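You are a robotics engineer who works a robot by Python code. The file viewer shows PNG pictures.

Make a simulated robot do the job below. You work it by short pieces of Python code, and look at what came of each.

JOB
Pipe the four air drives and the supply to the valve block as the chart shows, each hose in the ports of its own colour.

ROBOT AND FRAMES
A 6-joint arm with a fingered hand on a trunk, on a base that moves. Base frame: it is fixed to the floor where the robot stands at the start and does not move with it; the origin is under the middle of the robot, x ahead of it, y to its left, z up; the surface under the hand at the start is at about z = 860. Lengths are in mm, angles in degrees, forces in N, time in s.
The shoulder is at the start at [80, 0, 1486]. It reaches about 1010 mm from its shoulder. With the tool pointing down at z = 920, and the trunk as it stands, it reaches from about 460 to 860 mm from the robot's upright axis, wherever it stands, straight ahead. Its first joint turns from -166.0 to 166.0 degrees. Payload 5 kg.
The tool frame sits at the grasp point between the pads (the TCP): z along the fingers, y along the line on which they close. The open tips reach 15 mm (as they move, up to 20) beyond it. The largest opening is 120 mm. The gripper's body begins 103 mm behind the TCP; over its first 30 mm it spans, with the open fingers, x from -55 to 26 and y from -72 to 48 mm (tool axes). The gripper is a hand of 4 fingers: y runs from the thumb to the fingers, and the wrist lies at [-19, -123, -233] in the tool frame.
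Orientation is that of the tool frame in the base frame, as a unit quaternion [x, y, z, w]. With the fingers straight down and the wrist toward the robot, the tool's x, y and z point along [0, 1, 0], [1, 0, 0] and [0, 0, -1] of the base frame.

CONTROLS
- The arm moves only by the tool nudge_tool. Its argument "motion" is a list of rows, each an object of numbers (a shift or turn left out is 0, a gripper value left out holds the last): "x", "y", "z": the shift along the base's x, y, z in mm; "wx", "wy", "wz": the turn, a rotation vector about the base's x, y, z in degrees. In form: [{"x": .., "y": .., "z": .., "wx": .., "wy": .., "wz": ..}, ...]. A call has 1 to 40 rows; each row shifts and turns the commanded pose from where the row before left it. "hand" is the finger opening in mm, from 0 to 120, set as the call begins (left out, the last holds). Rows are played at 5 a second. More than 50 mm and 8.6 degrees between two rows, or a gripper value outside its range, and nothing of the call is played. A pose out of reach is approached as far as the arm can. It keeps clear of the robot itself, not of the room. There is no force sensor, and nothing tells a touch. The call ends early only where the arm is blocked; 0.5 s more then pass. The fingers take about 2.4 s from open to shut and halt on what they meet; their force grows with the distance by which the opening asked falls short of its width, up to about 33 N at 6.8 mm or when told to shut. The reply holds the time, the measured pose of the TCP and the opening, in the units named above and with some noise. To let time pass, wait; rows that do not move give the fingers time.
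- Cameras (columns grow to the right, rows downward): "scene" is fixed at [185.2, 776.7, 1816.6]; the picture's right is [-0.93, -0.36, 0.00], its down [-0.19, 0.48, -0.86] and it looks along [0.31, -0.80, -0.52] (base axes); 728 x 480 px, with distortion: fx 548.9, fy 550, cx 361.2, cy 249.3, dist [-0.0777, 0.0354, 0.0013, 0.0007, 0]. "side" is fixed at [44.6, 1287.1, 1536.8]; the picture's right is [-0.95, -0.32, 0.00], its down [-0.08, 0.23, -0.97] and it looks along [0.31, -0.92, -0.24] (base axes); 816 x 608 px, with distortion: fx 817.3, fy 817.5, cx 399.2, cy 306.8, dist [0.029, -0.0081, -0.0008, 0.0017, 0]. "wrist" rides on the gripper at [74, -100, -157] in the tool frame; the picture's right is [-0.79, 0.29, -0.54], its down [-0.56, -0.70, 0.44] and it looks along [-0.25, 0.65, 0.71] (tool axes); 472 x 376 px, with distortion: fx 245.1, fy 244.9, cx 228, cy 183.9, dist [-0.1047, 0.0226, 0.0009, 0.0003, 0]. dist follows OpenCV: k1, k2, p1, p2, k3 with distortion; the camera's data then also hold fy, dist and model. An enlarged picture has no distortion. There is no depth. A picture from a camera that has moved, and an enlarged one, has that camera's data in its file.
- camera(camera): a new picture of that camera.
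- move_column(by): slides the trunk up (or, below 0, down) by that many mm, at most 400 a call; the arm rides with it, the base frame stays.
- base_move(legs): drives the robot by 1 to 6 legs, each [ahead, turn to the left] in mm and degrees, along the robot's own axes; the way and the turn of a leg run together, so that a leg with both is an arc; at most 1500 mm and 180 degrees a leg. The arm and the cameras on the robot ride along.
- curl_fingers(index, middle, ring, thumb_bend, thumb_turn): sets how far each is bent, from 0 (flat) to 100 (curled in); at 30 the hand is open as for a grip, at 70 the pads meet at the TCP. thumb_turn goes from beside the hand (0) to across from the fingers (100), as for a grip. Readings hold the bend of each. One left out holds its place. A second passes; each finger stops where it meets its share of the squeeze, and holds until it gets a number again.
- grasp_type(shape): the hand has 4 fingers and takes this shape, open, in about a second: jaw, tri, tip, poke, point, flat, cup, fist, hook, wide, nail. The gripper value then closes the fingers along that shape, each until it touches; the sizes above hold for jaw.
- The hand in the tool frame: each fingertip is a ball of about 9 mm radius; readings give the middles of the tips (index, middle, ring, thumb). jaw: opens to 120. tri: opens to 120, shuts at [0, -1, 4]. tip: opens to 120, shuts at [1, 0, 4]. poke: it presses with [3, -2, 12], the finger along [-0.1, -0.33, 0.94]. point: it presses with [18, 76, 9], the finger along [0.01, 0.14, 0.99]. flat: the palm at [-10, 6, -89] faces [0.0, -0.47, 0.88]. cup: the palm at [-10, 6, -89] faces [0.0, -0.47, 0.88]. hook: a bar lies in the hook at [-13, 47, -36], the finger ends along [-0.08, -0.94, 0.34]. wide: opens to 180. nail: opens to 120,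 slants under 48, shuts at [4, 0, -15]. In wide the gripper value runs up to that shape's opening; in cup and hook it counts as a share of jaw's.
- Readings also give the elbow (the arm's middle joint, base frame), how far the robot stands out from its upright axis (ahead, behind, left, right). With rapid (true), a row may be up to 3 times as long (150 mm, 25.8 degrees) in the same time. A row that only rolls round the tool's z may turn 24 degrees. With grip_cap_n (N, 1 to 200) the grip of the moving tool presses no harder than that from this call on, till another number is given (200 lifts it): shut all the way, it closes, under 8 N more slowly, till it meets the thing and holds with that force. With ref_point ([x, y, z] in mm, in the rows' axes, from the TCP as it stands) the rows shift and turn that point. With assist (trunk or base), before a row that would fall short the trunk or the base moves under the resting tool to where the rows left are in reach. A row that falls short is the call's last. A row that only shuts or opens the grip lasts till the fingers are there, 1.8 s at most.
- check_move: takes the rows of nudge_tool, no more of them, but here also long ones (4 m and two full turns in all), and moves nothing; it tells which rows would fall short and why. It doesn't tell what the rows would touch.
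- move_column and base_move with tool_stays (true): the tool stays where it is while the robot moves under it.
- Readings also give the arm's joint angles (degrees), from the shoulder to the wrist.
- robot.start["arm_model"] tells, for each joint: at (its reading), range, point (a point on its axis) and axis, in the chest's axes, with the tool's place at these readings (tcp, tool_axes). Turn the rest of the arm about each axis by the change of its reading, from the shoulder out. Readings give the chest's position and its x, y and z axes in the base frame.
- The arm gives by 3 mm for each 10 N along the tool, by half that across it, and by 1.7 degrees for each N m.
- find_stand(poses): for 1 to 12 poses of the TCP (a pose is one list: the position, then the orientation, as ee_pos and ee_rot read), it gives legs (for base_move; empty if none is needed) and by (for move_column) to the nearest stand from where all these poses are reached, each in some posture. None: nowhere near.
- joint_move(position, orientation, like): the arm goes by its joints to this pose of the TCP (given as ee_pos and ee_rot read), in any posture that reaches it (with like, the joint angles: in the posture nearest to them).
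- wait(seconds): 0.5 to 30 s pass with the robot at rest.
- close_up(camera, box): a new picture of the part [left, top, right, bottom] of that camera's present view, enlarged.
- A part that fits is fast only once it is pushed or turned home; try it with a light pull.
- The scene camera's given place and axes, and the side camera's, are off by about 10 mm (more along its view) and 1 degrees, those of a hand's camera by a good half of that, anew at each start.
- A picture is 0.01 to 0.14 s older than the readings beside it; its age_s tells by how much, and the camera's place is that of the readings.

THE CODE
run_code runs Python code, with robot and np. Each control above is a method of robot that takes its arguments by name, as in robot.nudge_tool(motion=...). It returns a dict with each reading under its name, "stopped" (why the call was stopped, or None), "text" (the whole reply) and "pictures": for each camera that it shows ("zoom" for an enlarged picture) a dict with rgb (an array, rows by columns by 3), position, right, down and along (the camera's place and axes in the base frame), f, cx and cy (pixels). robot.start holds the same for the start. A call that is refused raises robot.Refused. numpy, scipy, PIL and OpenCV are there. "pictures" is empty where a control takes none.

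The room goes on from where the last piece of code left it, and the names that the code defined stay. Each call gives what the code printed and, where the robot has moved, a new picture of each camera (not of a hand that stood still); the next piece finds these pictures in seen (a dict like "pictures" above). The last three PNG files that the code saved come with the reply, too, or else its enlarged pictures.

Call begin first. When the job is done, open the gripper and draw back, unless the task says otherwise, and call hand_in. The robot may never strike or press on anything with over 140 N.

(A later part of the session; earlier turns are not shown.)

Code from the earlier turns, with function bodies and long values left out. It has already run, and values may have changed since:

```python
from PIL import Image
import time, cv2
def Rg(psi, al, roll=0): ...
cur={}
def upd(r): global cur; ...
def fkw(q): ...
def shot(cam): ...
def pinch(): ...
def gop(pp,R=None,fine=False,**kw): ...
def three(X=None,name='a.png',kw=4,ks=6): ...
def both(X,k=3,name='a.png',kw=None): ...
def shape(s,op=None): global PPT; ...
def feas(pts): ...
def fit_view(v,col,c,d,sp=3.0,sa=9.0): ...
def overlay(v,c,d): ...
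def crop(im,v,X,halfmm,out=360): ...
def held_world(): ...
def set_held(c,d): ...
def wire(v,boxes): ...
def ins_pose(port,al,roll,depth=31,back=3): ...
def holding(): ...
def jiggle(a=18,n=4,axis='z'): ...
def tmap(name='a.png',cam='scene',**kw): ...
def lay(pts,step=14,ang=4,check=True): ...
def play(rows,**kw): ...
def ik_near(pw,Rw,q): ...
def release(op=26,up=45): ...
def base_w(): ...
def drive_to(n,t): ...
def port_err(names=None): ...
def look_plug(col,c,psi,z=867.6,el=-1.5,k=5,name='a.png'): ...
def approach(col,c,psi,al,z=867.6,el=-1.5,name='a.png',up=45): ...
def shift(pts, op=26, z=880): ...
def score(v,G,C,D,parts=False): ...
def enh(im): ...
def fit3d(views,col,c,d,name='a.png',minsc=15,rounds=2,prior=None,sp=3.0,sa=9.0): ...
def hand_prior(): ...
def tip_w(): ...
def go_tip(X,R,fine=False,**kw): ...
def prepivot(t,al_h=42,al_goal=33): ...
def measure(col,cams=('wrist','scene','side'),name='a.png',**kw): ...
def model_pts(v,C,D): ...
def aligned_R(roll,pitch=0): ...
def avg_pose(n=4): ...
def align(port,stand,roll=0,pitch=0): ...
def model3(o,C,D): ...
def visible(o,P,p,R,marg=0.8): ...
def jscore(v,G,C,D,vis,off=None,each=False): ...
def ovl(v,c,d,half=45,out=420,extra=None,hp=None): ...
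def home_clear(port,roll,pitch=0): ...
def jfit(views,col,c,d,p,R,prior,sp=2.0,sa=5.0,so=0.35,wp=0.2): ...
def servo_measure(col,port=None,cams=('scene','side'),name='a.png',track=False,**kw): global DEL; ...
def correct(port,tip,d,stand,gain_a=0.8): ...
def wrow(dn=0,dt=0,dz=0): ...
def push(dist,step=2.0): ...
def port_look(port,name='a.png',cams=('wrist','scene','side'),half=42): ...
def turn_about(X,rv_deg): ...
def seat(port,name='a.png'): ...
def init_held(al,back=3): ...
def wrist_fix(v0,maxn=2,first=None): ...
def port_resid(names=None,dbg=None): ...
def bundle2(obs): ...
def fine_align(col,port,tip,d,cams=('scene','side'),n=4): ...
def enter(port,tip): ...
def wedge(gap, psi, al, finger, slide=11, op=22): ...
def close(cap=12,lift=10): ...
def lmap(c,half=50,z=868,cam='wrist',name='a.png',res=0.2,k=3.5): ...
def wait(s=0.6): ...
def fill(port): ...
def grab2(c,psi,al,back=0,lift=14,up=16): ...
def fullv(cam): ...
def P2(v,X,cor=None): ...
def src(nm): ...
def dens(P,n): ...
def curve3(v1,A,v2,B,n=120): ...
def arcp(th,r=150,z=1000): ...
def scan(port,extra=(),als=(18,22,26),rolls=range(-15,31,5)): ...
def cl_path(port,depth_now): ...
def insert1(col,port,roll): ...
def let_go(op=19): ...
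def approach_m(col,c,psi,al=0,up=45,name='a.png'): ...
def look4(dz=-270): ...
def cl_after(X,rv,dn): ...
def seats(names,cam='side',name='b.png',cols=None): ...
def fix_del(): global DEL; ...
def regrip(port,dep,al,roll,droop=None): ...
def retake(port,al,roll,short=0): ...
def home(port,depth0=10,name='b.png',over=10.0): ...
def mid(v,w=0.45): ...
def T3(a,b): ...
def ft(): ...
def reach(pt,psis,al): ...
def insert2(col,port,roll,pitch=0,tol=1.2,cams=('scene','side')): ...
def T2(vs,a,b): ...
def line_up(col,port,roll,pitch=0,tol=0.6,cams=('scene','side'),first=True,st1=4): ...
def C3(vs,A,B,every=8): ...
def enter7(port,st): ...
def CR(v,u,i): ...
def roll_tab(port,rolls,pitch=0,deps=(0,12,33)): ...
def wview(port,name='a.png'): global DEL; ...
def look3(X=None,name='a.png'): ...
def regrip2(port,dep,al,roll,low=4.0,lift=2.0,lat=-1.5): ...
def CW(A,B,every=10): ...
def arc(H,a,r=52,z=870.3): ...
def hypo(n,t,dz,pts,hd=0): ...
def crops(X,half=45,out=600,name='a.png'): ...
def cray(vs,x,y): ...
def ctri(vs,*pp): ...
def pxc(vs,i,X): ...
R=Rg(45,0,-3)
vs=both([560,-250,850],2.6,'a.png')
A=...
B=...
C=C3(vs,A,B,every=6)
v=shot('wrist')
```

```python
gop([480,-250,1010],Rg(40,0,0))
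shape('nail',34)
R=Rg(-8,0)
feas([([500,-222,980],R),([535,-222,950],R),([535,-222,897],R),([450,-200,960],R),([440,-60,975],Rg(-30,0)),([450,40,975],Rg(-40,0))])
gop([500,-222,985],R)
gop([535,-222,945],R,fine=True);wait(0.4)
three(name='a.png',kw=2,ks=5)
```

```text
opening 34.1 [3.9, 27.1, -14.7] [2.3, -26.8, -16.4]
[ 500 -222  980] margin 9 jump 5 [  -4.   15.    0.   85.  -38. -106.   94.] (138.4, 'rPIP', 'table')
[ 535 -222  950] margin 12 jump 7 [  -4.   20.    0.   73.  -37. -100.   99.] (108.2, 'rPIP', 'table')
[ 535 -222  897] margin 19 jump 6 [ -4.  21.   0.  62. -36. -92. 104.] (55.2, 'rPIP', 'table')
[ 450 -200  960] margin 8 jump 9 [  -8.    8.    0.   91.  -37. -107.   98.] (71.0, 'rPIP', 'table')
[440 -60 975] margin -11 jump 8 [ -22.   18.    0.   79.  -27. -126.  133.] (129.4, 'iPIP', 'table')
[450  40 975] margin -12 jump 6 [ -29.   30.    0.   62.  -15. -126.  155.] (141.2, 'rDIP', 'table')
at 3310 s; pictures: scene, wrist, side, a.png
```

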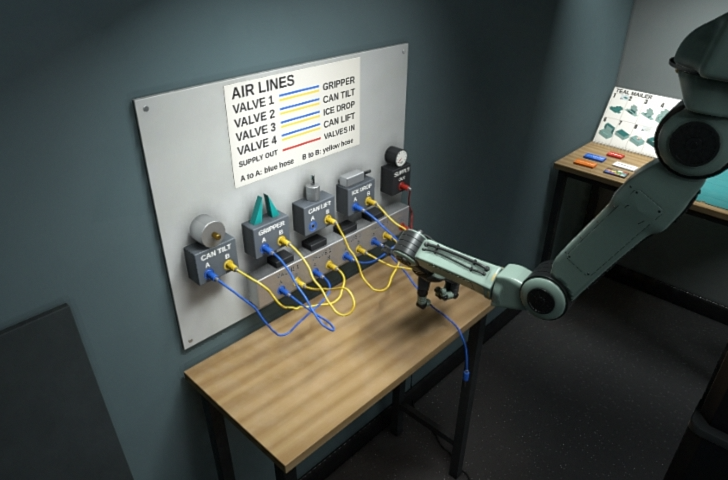

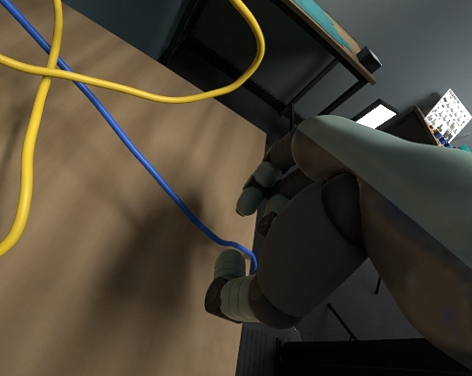

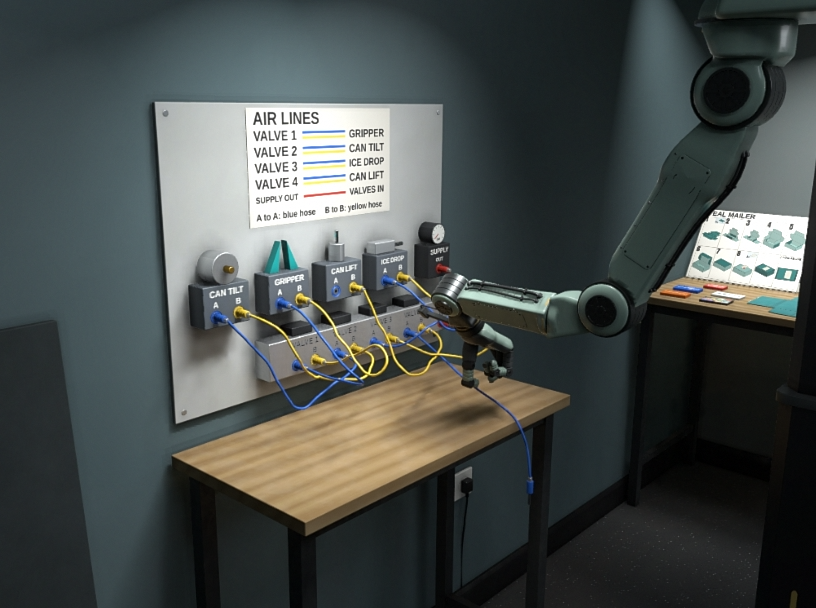

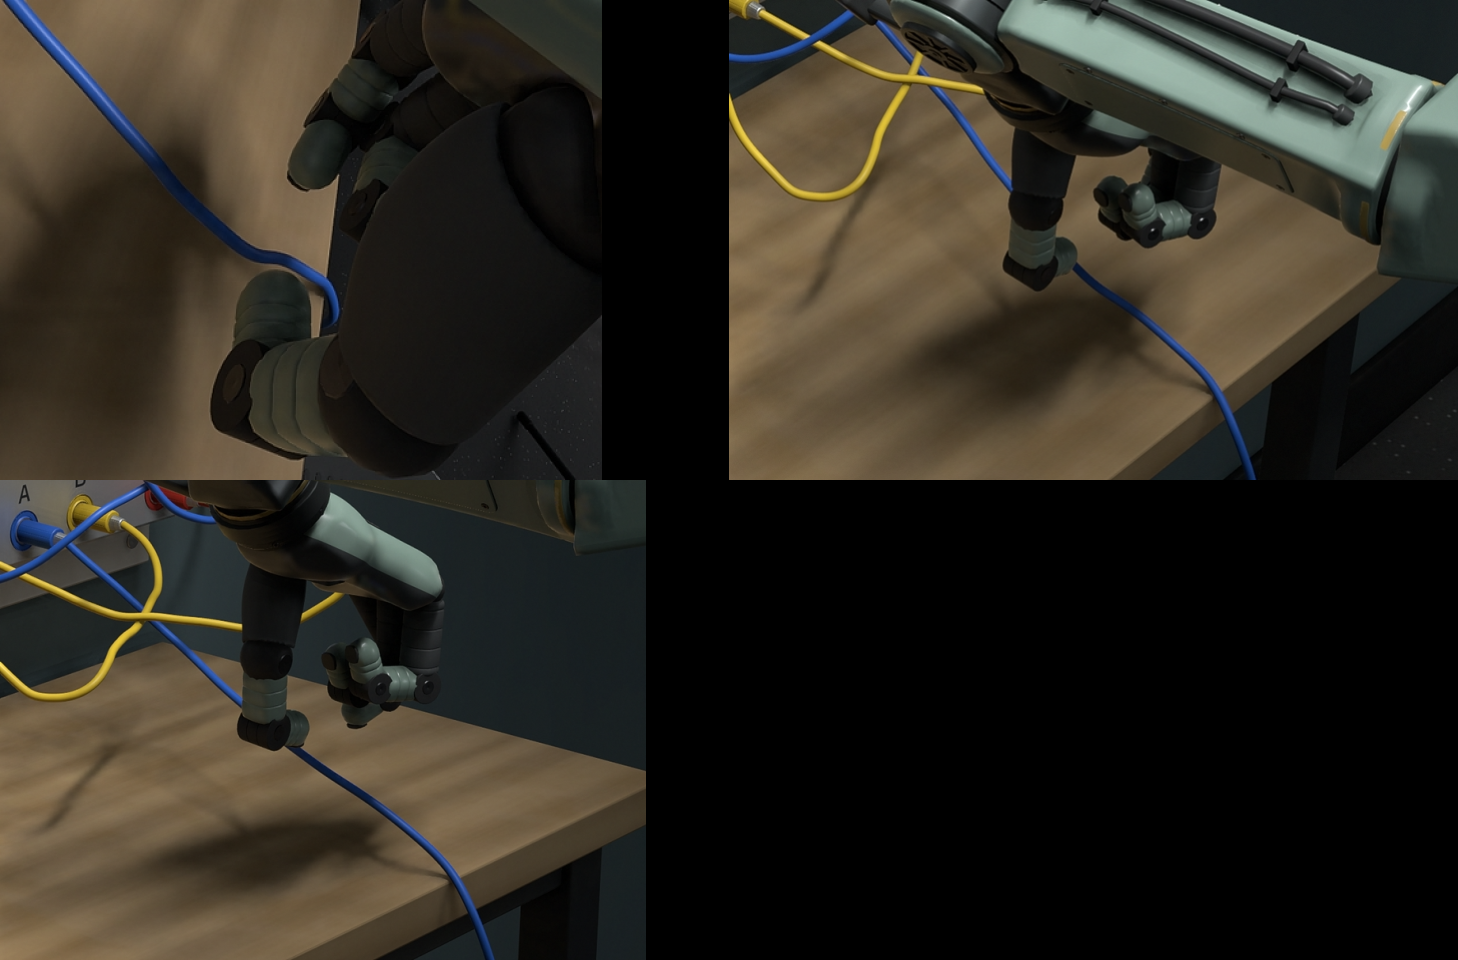

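```python
gop([535,-223,897],R,step=6,fine=True)
close(10,0)
gop([530,-223,935],R,step=5);wait(0.4)
three(name='a.png',kw=2.5,ks=6)
for ps,al in [(-10,10),(-10,20),(-25,20),(-25,30),(10,10)]:
    print(ps,al);feas([([440,-200,960],Rg(ps,al)),([435,-60,975],Rg(ps,al)),([450,40,975],Rg(ps,al)),([540,40,975],Rg(ps,al))])
```

```text
closed 0.1 [7.0, 5.3, -15.6] [2.7, -8.6, -17.3]
-10 10
[ 440 -200  960] margin 13 jump 8 [  -9.    2.    0.   97.  -39. -102.  106.] (98.2, 'rPIP', 'table')
[435 -60 975] margin 1 jump 4 [ -28.    8.    0.   92.  -38. -114.  121.] (131.8, 'rDIP', 'table')
[450  40 975] margin -1 jump 4 [ -37.   18.    0.   79.  -34. -116.  131.] (138.0, 'rDIP', 'table')
[540  40 975] margin 1 jump 7 [ -31.   30.    0.   59.  -34. -107.  131.] (125.8, 'rPIP', 'table')
-10 20
[ 440 -200  960] margin 15 jump 10 [-11.  -3.   0. 100. -41. -94. 115.] (96.5, 'rPIP', 'table')
[435 -60 975] margin 7 jump 4 [ -31.    4.    0.   95.  -42. -108.  128.] (126.6, 'rDIP', 'table')
[450  40 975] margin 3 jump 4 [ -40.   15.    0.   81.  -40. -112.  138.] (132.2, 'rDIP', 'table')
[540  40 975] margin 6 jump 7 [ -34.   26.    0.   64.  -40. -103.  137.] (117.8, 'rPIP', 'table')
-25 20
[ 440 -200  960] margin 11 jump 6 [ -12.    3.    0.   94.  -41. -104.  127.] (96.2, 'rPIP', 'table')
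[435 -60 975] margin -1 jump 4 [ -30.   10.    0.   88.  -39. -116.  141.] (125.5, 'rDIP', 'table')
[450  40 975] margin -3 jump 4 [ -39.   20.    0.   73.  -35. -118.  151.] (131.3, 'rDIP', 'table')
[540  40 975] margin 0 jump 8 [ -33.   34.    0.   51.  -35. -108.  152.] (117.8, 'rPIP', 'table')
-25 30
[ 440 -200  960] margin 17 jump 7 [-15.  -1.   0.  95. -46. -98. 136.] (94.9, 'rPIP', 'table')
[435 -60 975] margin 3 jump 4 [ -33.    7.    0.   88.  -45. -112.  149.] (119.4, 'rDIP', 'table')
[450  40 975] margin 0 jump 4 [ -42.   19.    0.   72.  -41. -115.  158.] (124.6, 'rDIP', 'table')
[540  40 975] margin 2 jump 6 [ -36.   31.    0.   52.  -41. -105.  159.] (109.4, 'rPIP', 'table')
10 10
[ 440 -200  960] margin 14 jump 10 [ -7.  -4.   0. 104. -37. -89.  89.] (97.9, 'rPIP', 'table')
[435 -60 975] margin 12 jump 5 [ -28.    1.    0.  101.  -39. -103.  104.] (127.9, 'rPIP', 'table')
[450  40 975] margin 8 jump 3 [ -38.   11.    0.   88.  -38. -107.  113.] (134.7, 'rPIP', 'table')
[540  40 975] margin 10 jump 6 [ -32.   22.    0.   73.  -38. -100.  111.] (125.8, 'rPIP', 'table')
at 3320 s; pictures: scene, wrist, side, a.png
```

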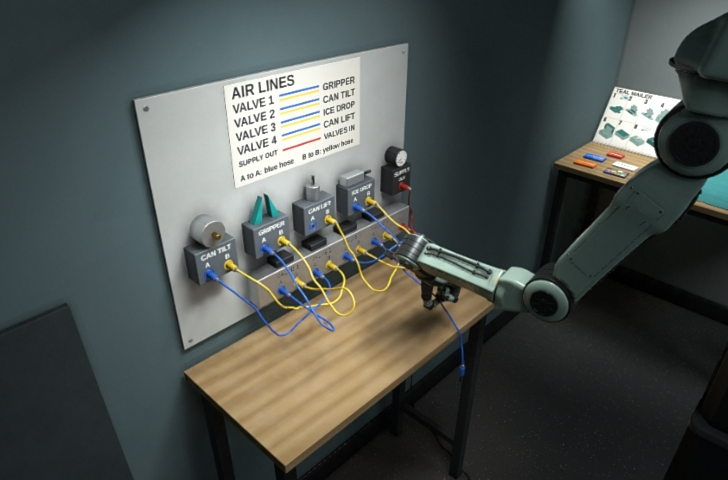

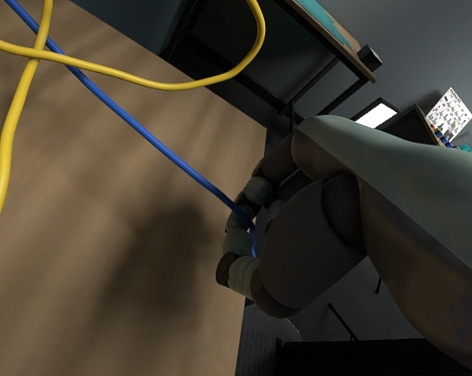

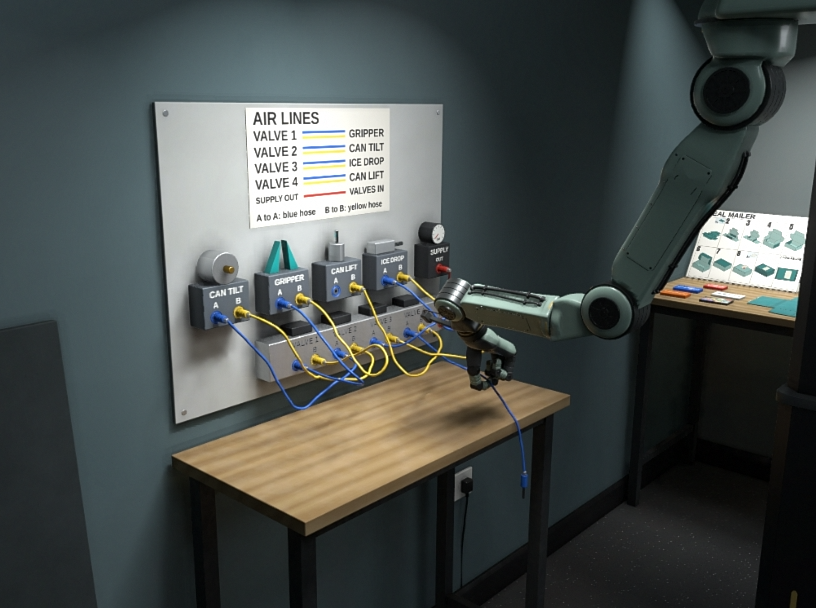

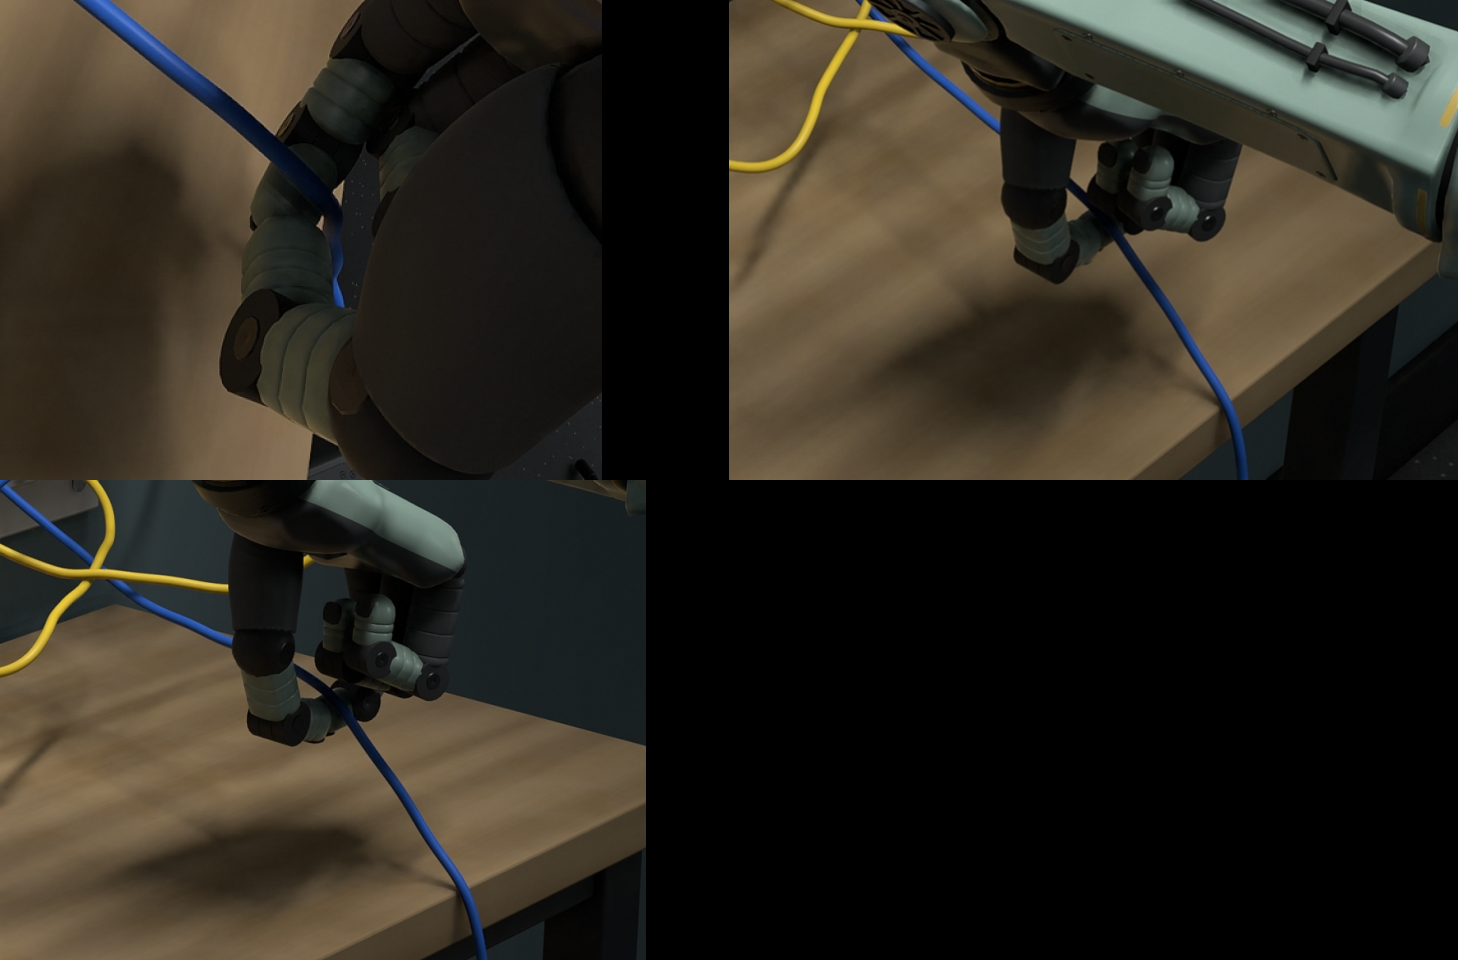

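```python
lay([([470,-215,950],Rg(-5,6)),([435,-195,962],Rg(0,10)),([425,-110,972],Rg(3,10))],step=5,ang=3);wait(1.0)
print(cur['opening'],cur['fingertips'][0],cur['fingertips'][3])
vs=both([530,-160,900],2.6,'a.png')
```

```text
0.1 [6.2, 4.5, -15.0] [2.7, -8.6, -17.3]
at 3330 s; pictures: scene, wrist, side, a.png
```

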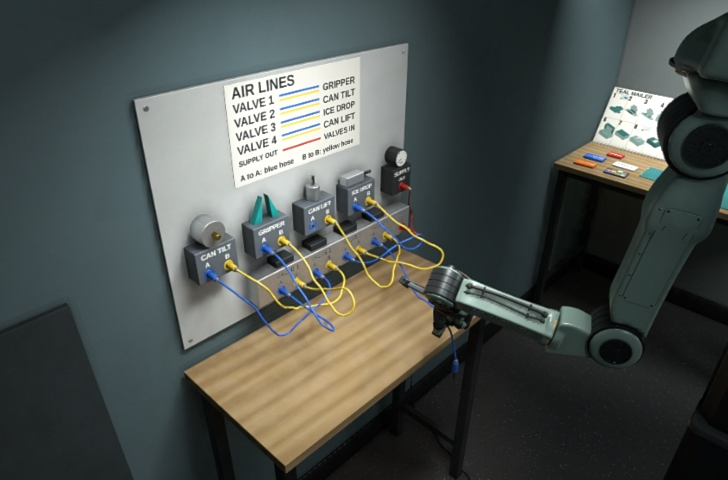

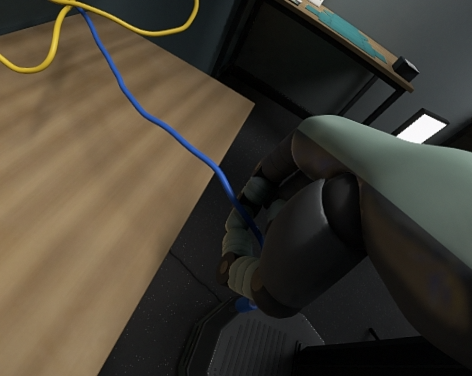

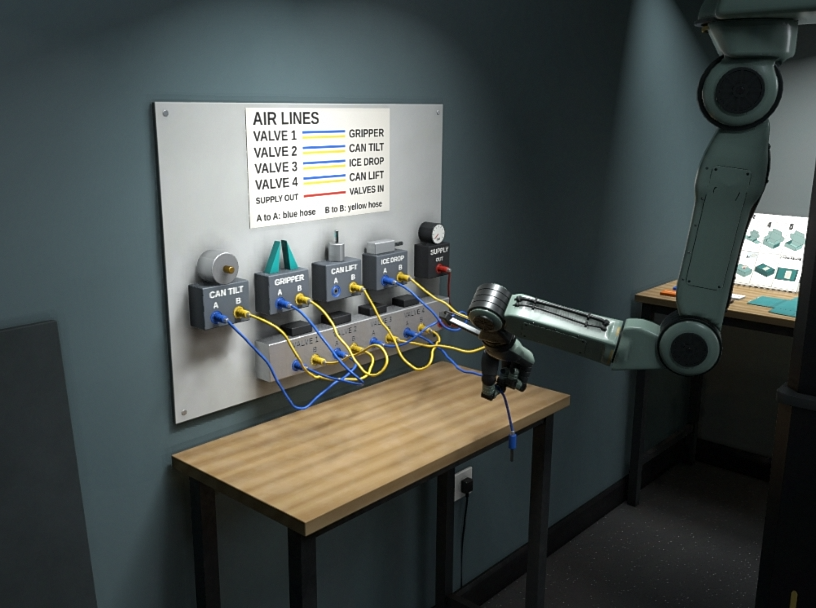

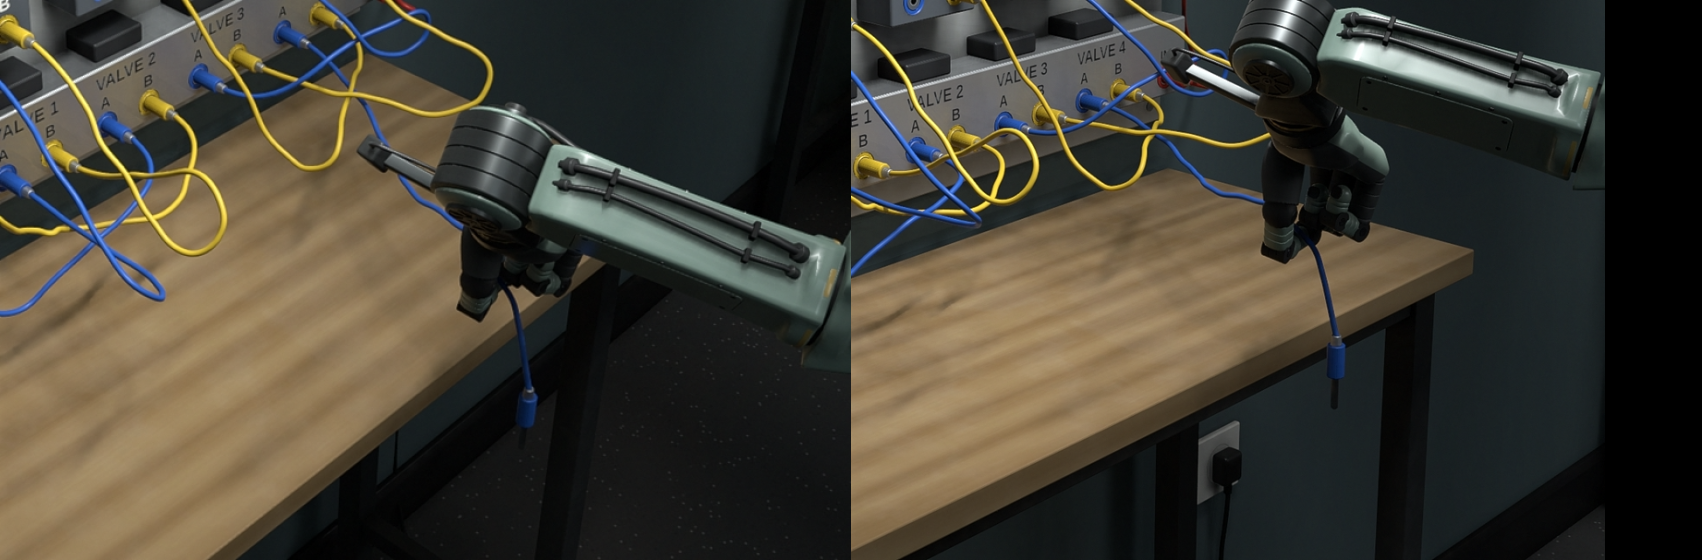

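```python
lay([([425,-60,985],Rg(3,12)),([428,-22,996],Rg(3,14))],step=4,ang=3);wait(1.2)
print(cur['opening'],cur['fingertips'][0],cur['fingertips'][3],cur['joint angles'])
vs=both([480,-90,930],3.2,'a.png')
```

```text
0.1 [6.2, 4.5, -15.0] [2.7, -8.6, -17.3] [-34.1, 4.4, 0.0, 100.1, -40.4, -110.2, 114.3]
at 3336 s; pictures: scene, wrist, side, a.png
```

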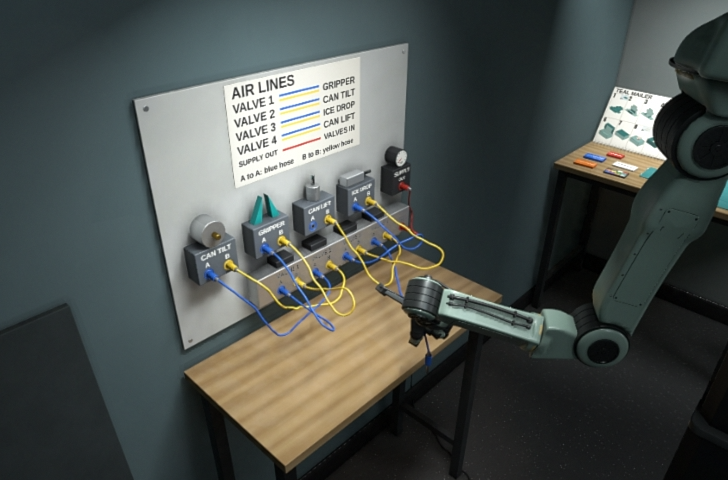

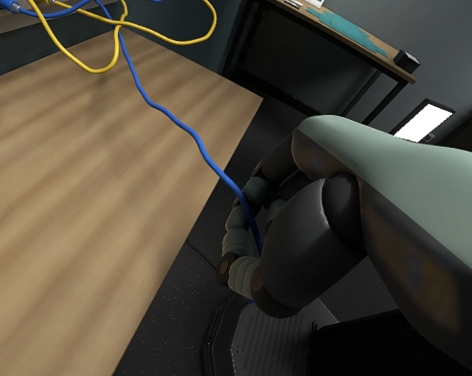

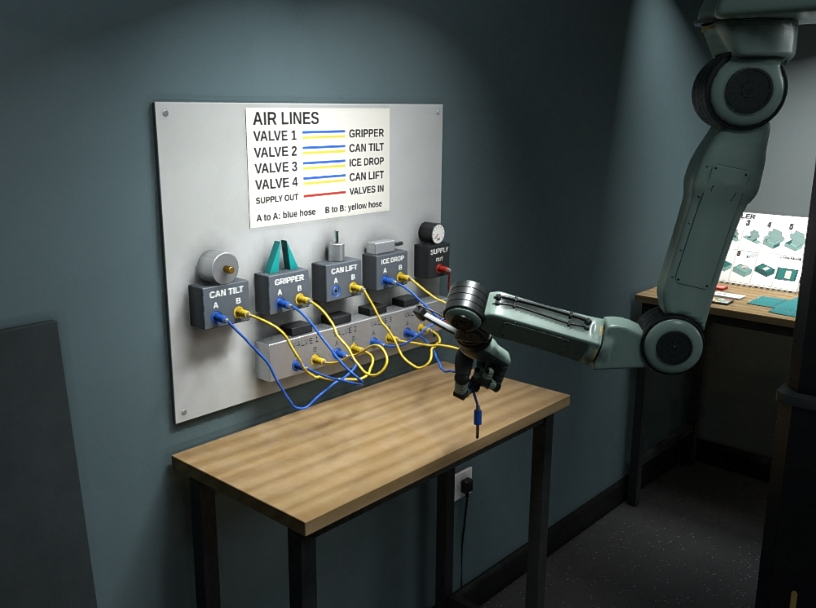

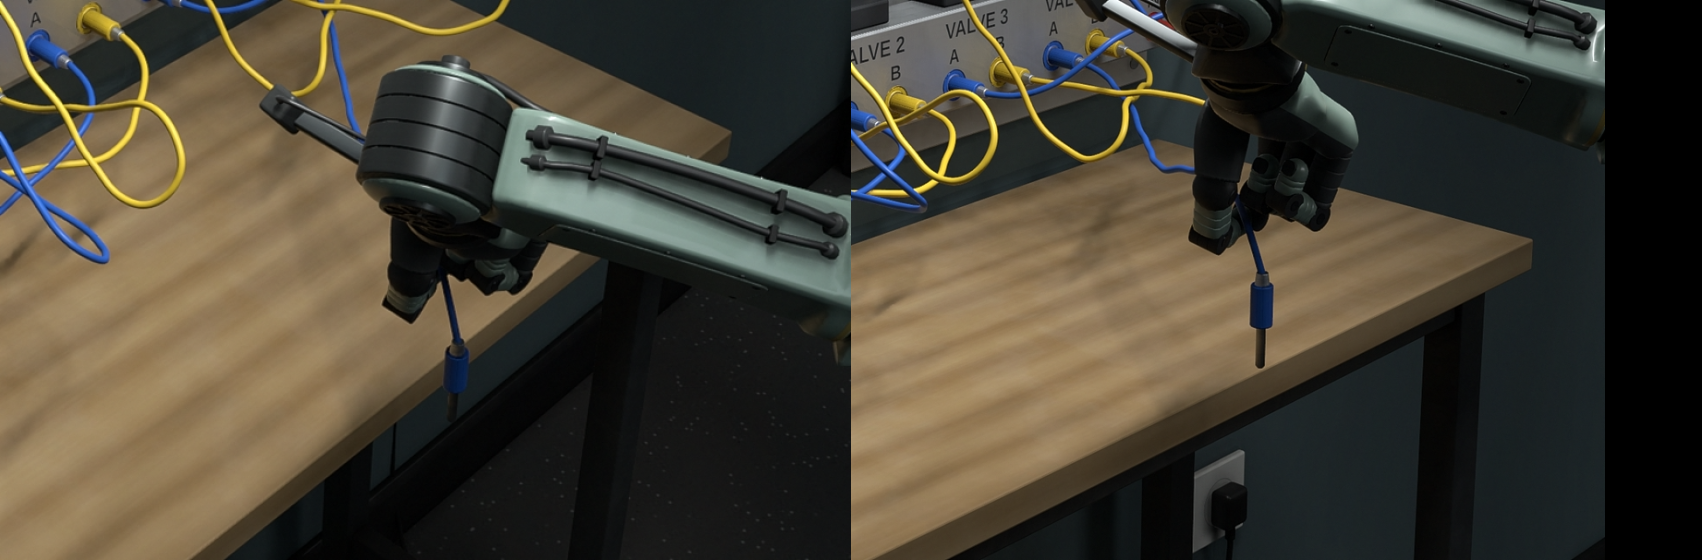

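```python
print(T2(vs,(452,420),(1260,366)),T2(vs,(459,340),(1263,272)),pinch())
lay([([480,-25,1000],Rg(0,14)),([540,-40,998],Rg(-5,14))],step=6,ang=3);wait(1.2)
vs=both([560,-90,930],3.2,'a.png')
```

```text
(array([387.,  -4., 917.]), array([0.2, 0.2])) (array([388.,  -7., 982.]), array([0.3, 0.3])) [428.397 -23.644 997.851]
at 3342 s; pictures: scene, wrist, side, a.png
```

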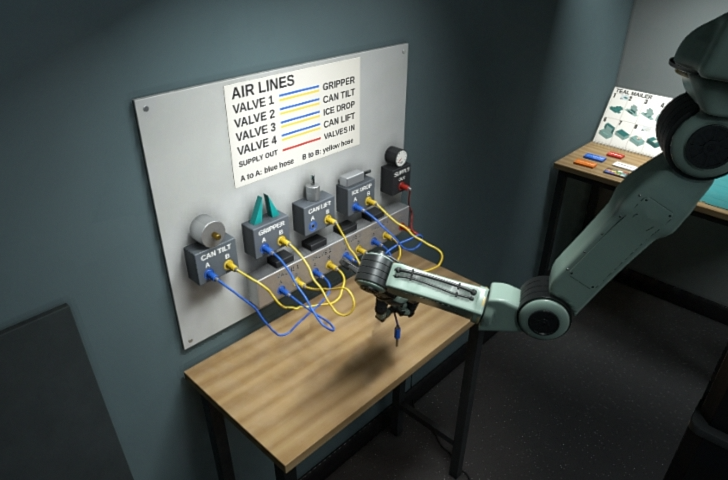

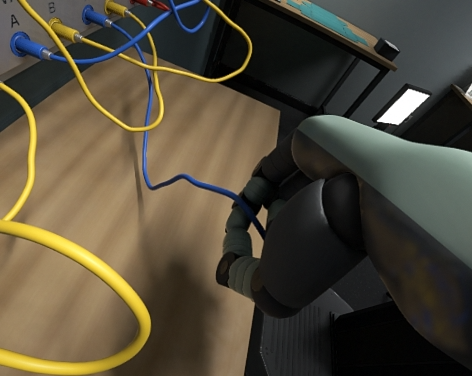

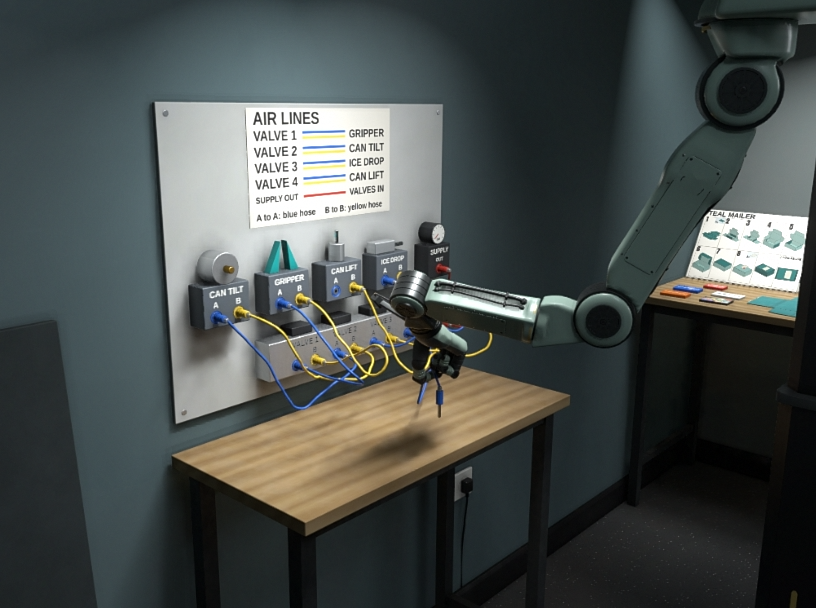

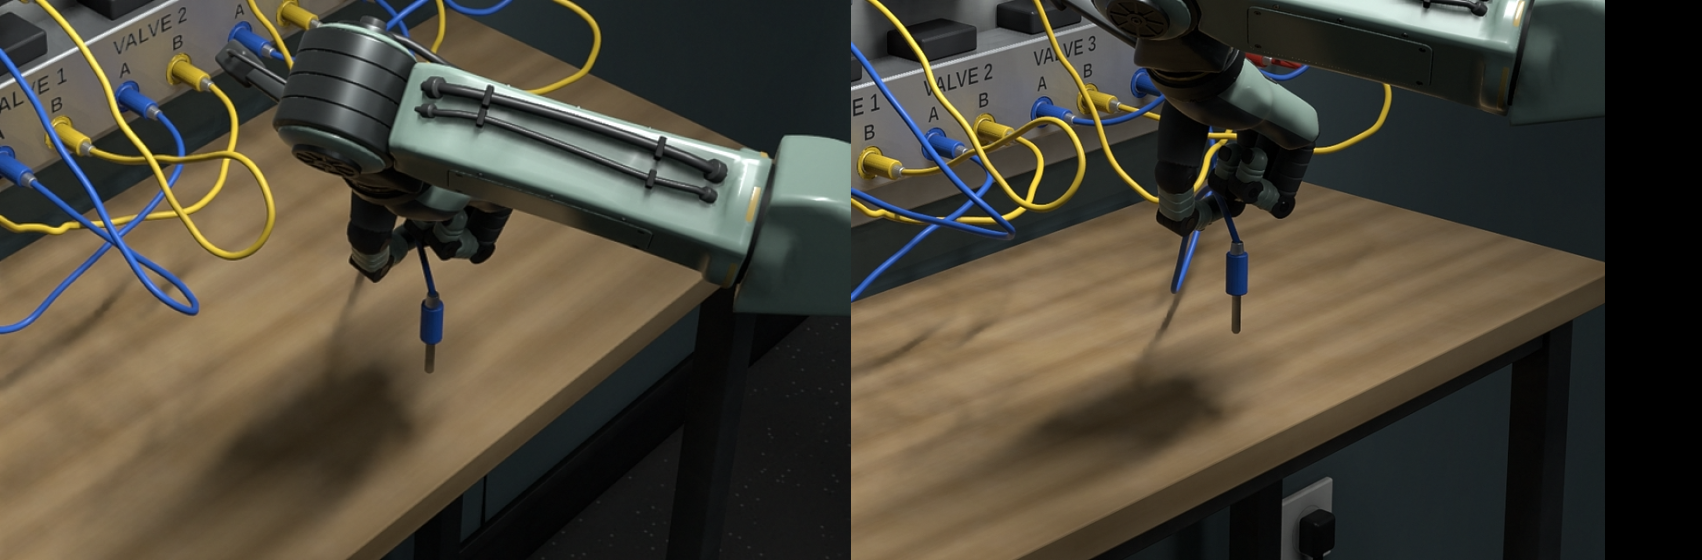

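```python
print('tip',T2(vs,(429,372),(1236,331)),'bend',T2(vs,(350,255),(1175,291)),'yl',T2(vs,(235,258),(1050,210)),T2(vs,(272,215),(1084,160)),'bl',T2(vs,(192,312),(1010,235)))
lay([([570,-55,975],Rg(-12,12)),([582,-60,945],Rg(-18,10))],step=5,ang=3);wait(1.0)
vs=both([570,-90,900],4,'a.png')
```

```text
tip (array([492., -17., 929.]), array([0.5, 0.5])) bend (array([ 638., -111.,  896.]), array([8.2, 8.2])) yl (array([ 595.,   61., 1012.]), array([1.2, 1.2])) (array([ 577.,   46., 1048.]), array([0.7, 0.7])) bl (array([ 574.,  120., 1014.]), array([0.7, 0.7]))
at 3346 s; pictures: scene, wrist, side, a.png
```

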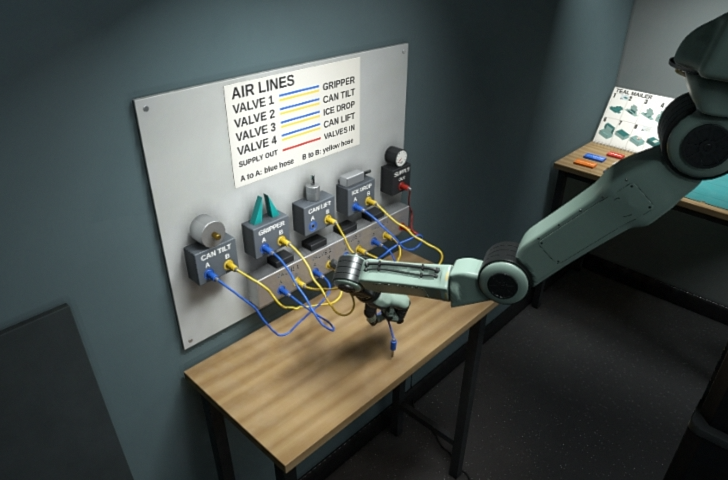

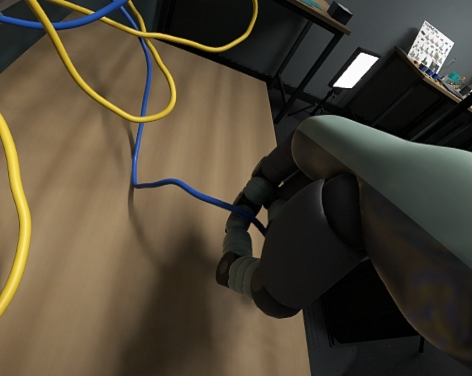

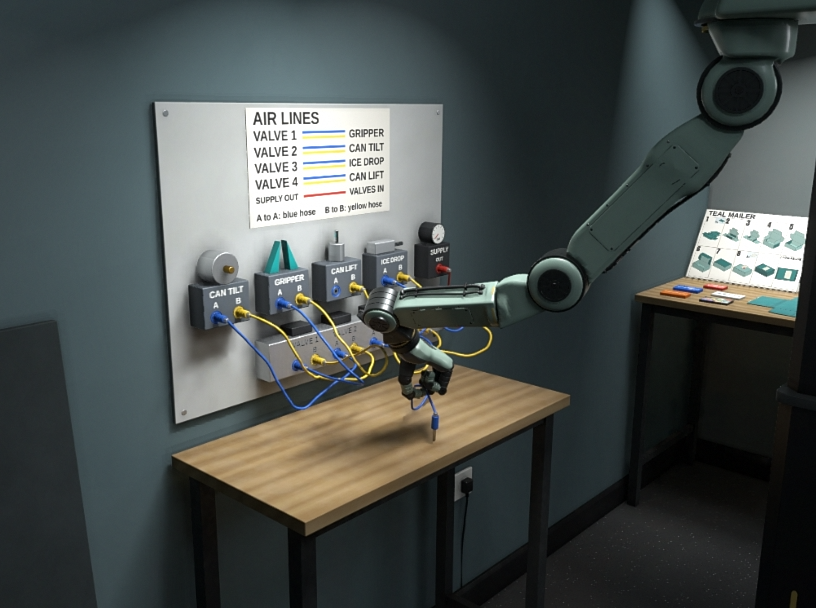

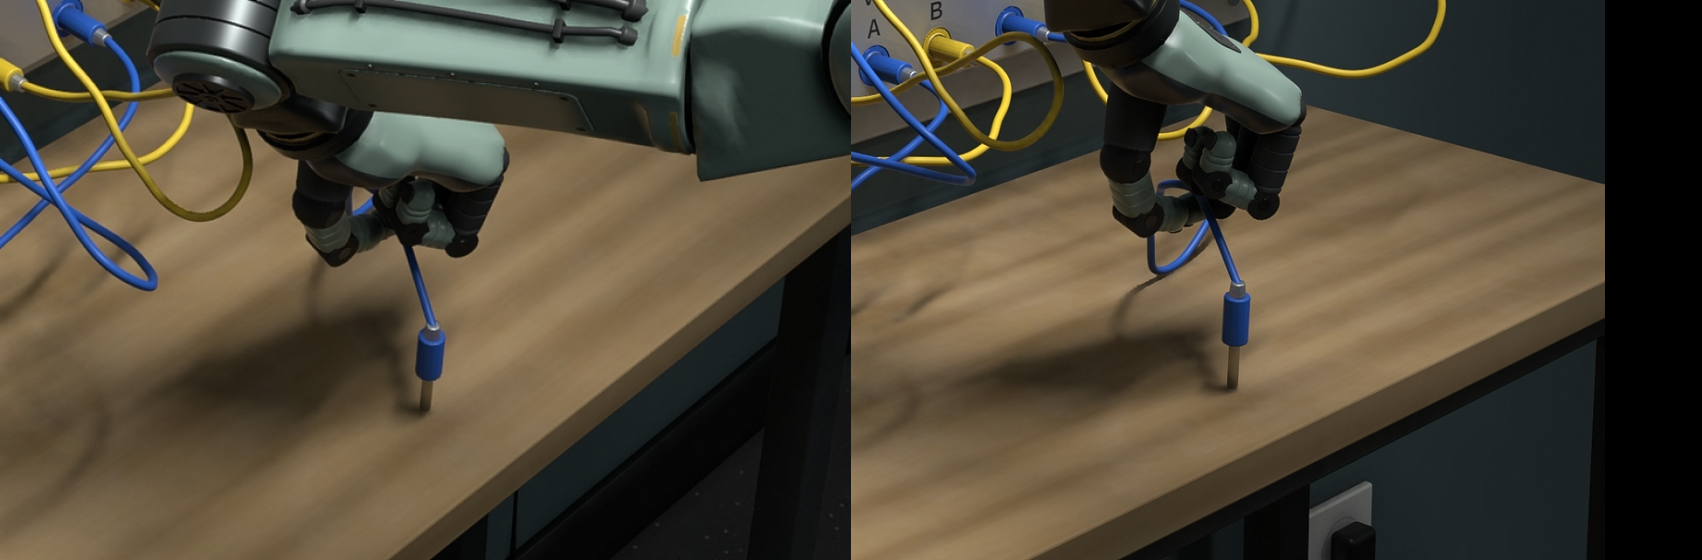

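```python
print('tip',T2(vs,(425,410),(1232,388)),cur['joint angles'])
gop([582,-60,958],step=5)
upd(robot.base_move(legs=[[55,0]],tool_stays=True));print(base_w(),pinch())
R=Rg(-15,8)
P1=[([615,-55,958],R),([617,-56,941],R),([622,-82,932],R),([626,-105,912],R),([628,-116,886],R)]
feas(P1)
lay(P1[:4],step=4,ang=3);wait(0.8)
vs=both([590,-90,900],4,'a.png')
```

```text
tip (array([524., -40., 860.]), array([0.3, 0.3])) [-20.4, 33.5, 0.0, 48.6, -34.2, -99.5, 132.3]
(np.float64(-9.484862270406786), np.float64(-140.53173089274682), np.float64(1.059047239954662)) [581.123 -61.064 956.819]
[615 -55 958] margin 9 jump 5 [ -21.   29.    0.   58.  -34. -104.  126.] (69.7, 'cam-1-1-1', 'pluggripB')
[617 -56 941] margin 14 jump 4 [ -21.   30.    0.   54.  -34. -101.  128.] (71.2, 'cam-1-1-1', 'pluggripB')
[622 -82 932] margin 17 jump 3 [-19.  30.   0.  53. -34. -98. 127.] (81.9, 'cam-1-1-1', 'pluggripB')
[ 626 -105  912] margin 19 jump 2 [-16.  30.   0.  49. -35. -94. 127.] (64.4, 'rPIP', 'table')
[ 628 -116  886] margin 27 jump 8 [-15.  32.   0.  40. -35. -88. 130.] (38.4, 'rPIP', 'table')
at 3357 s; pictures: scene, wrist, side, a.png
```

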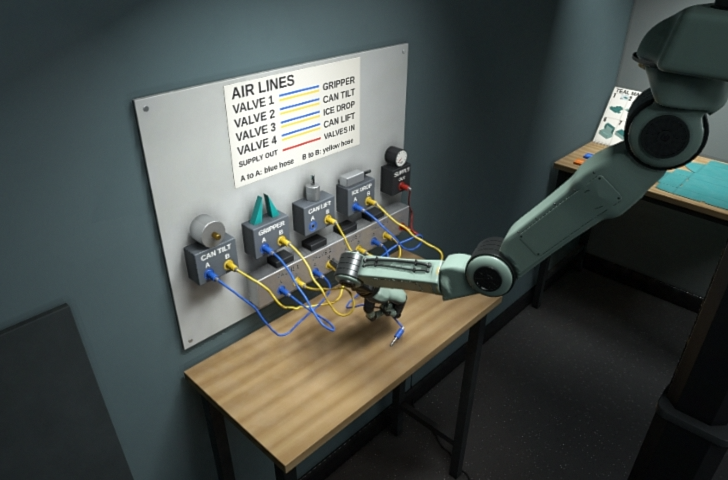

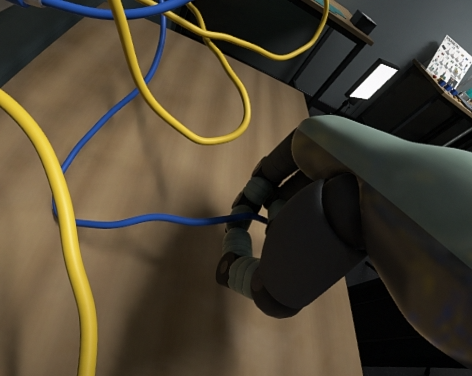

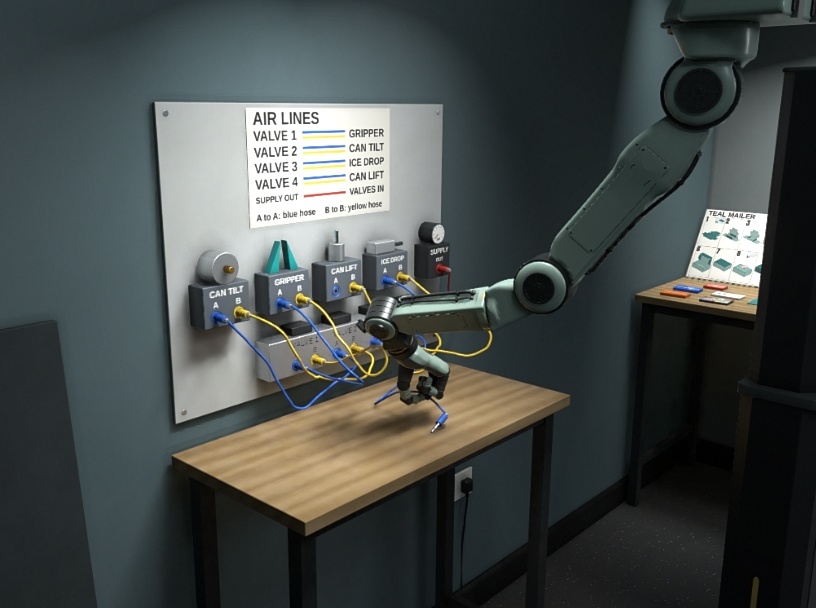

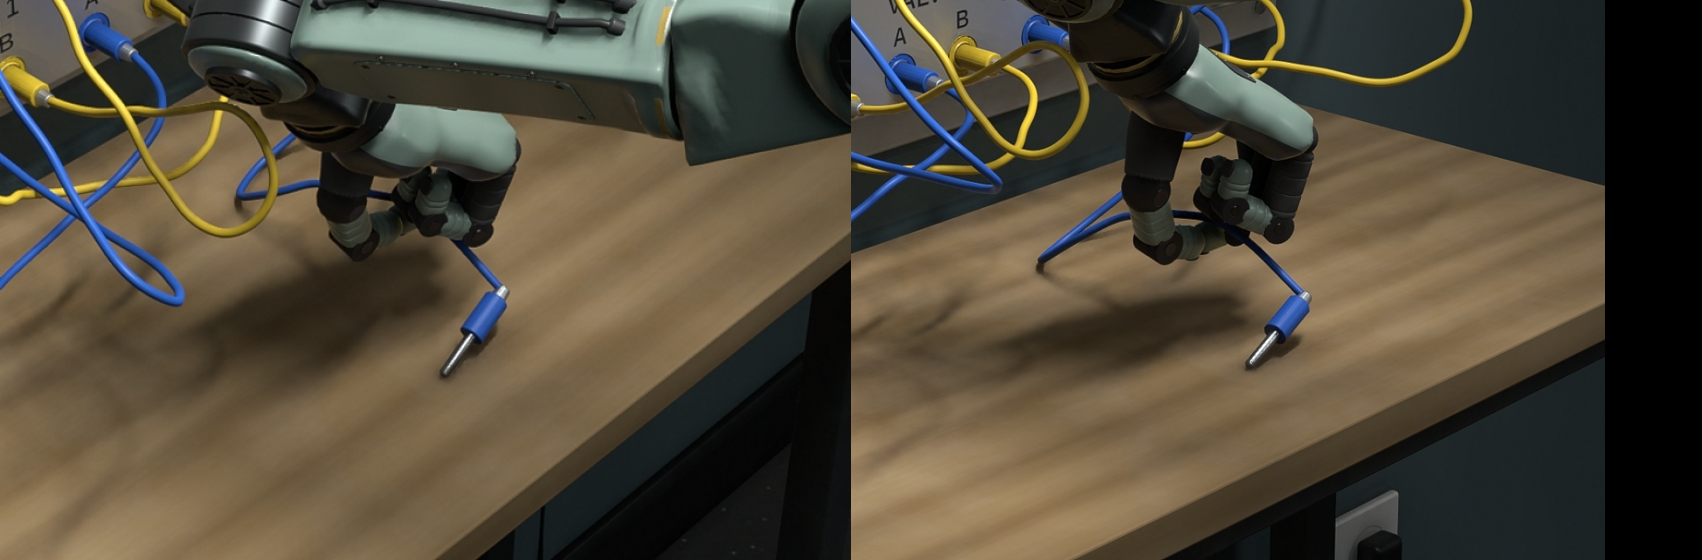

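```python
print('tip',T2(vs,(444,375),(1250,367)),'hinge',T2(vs,(503,290),(1304,295)),'bend',T2(vs,(240,195),(1040,263)))
lay([([630,-110,898],R),([632,-110,886],R)],step=3,ang=3);wait(1.5)
vs=both([610,-90,890],4,'a.png')
tmap('b.png',c=(640,-110),half=(200,190),res=0.5)
```

```text
tip (array([554., -69., 861.]), array([0.5, 0.5])) hinge (array([ 559., -125.,  889.]), array([0.1, 0.1])) bend (array([ 759., -108.,  862.]), array([0.2, 0.2]))
at 3360 s; pictures: scene, wrist, side, a.png, b.png
```

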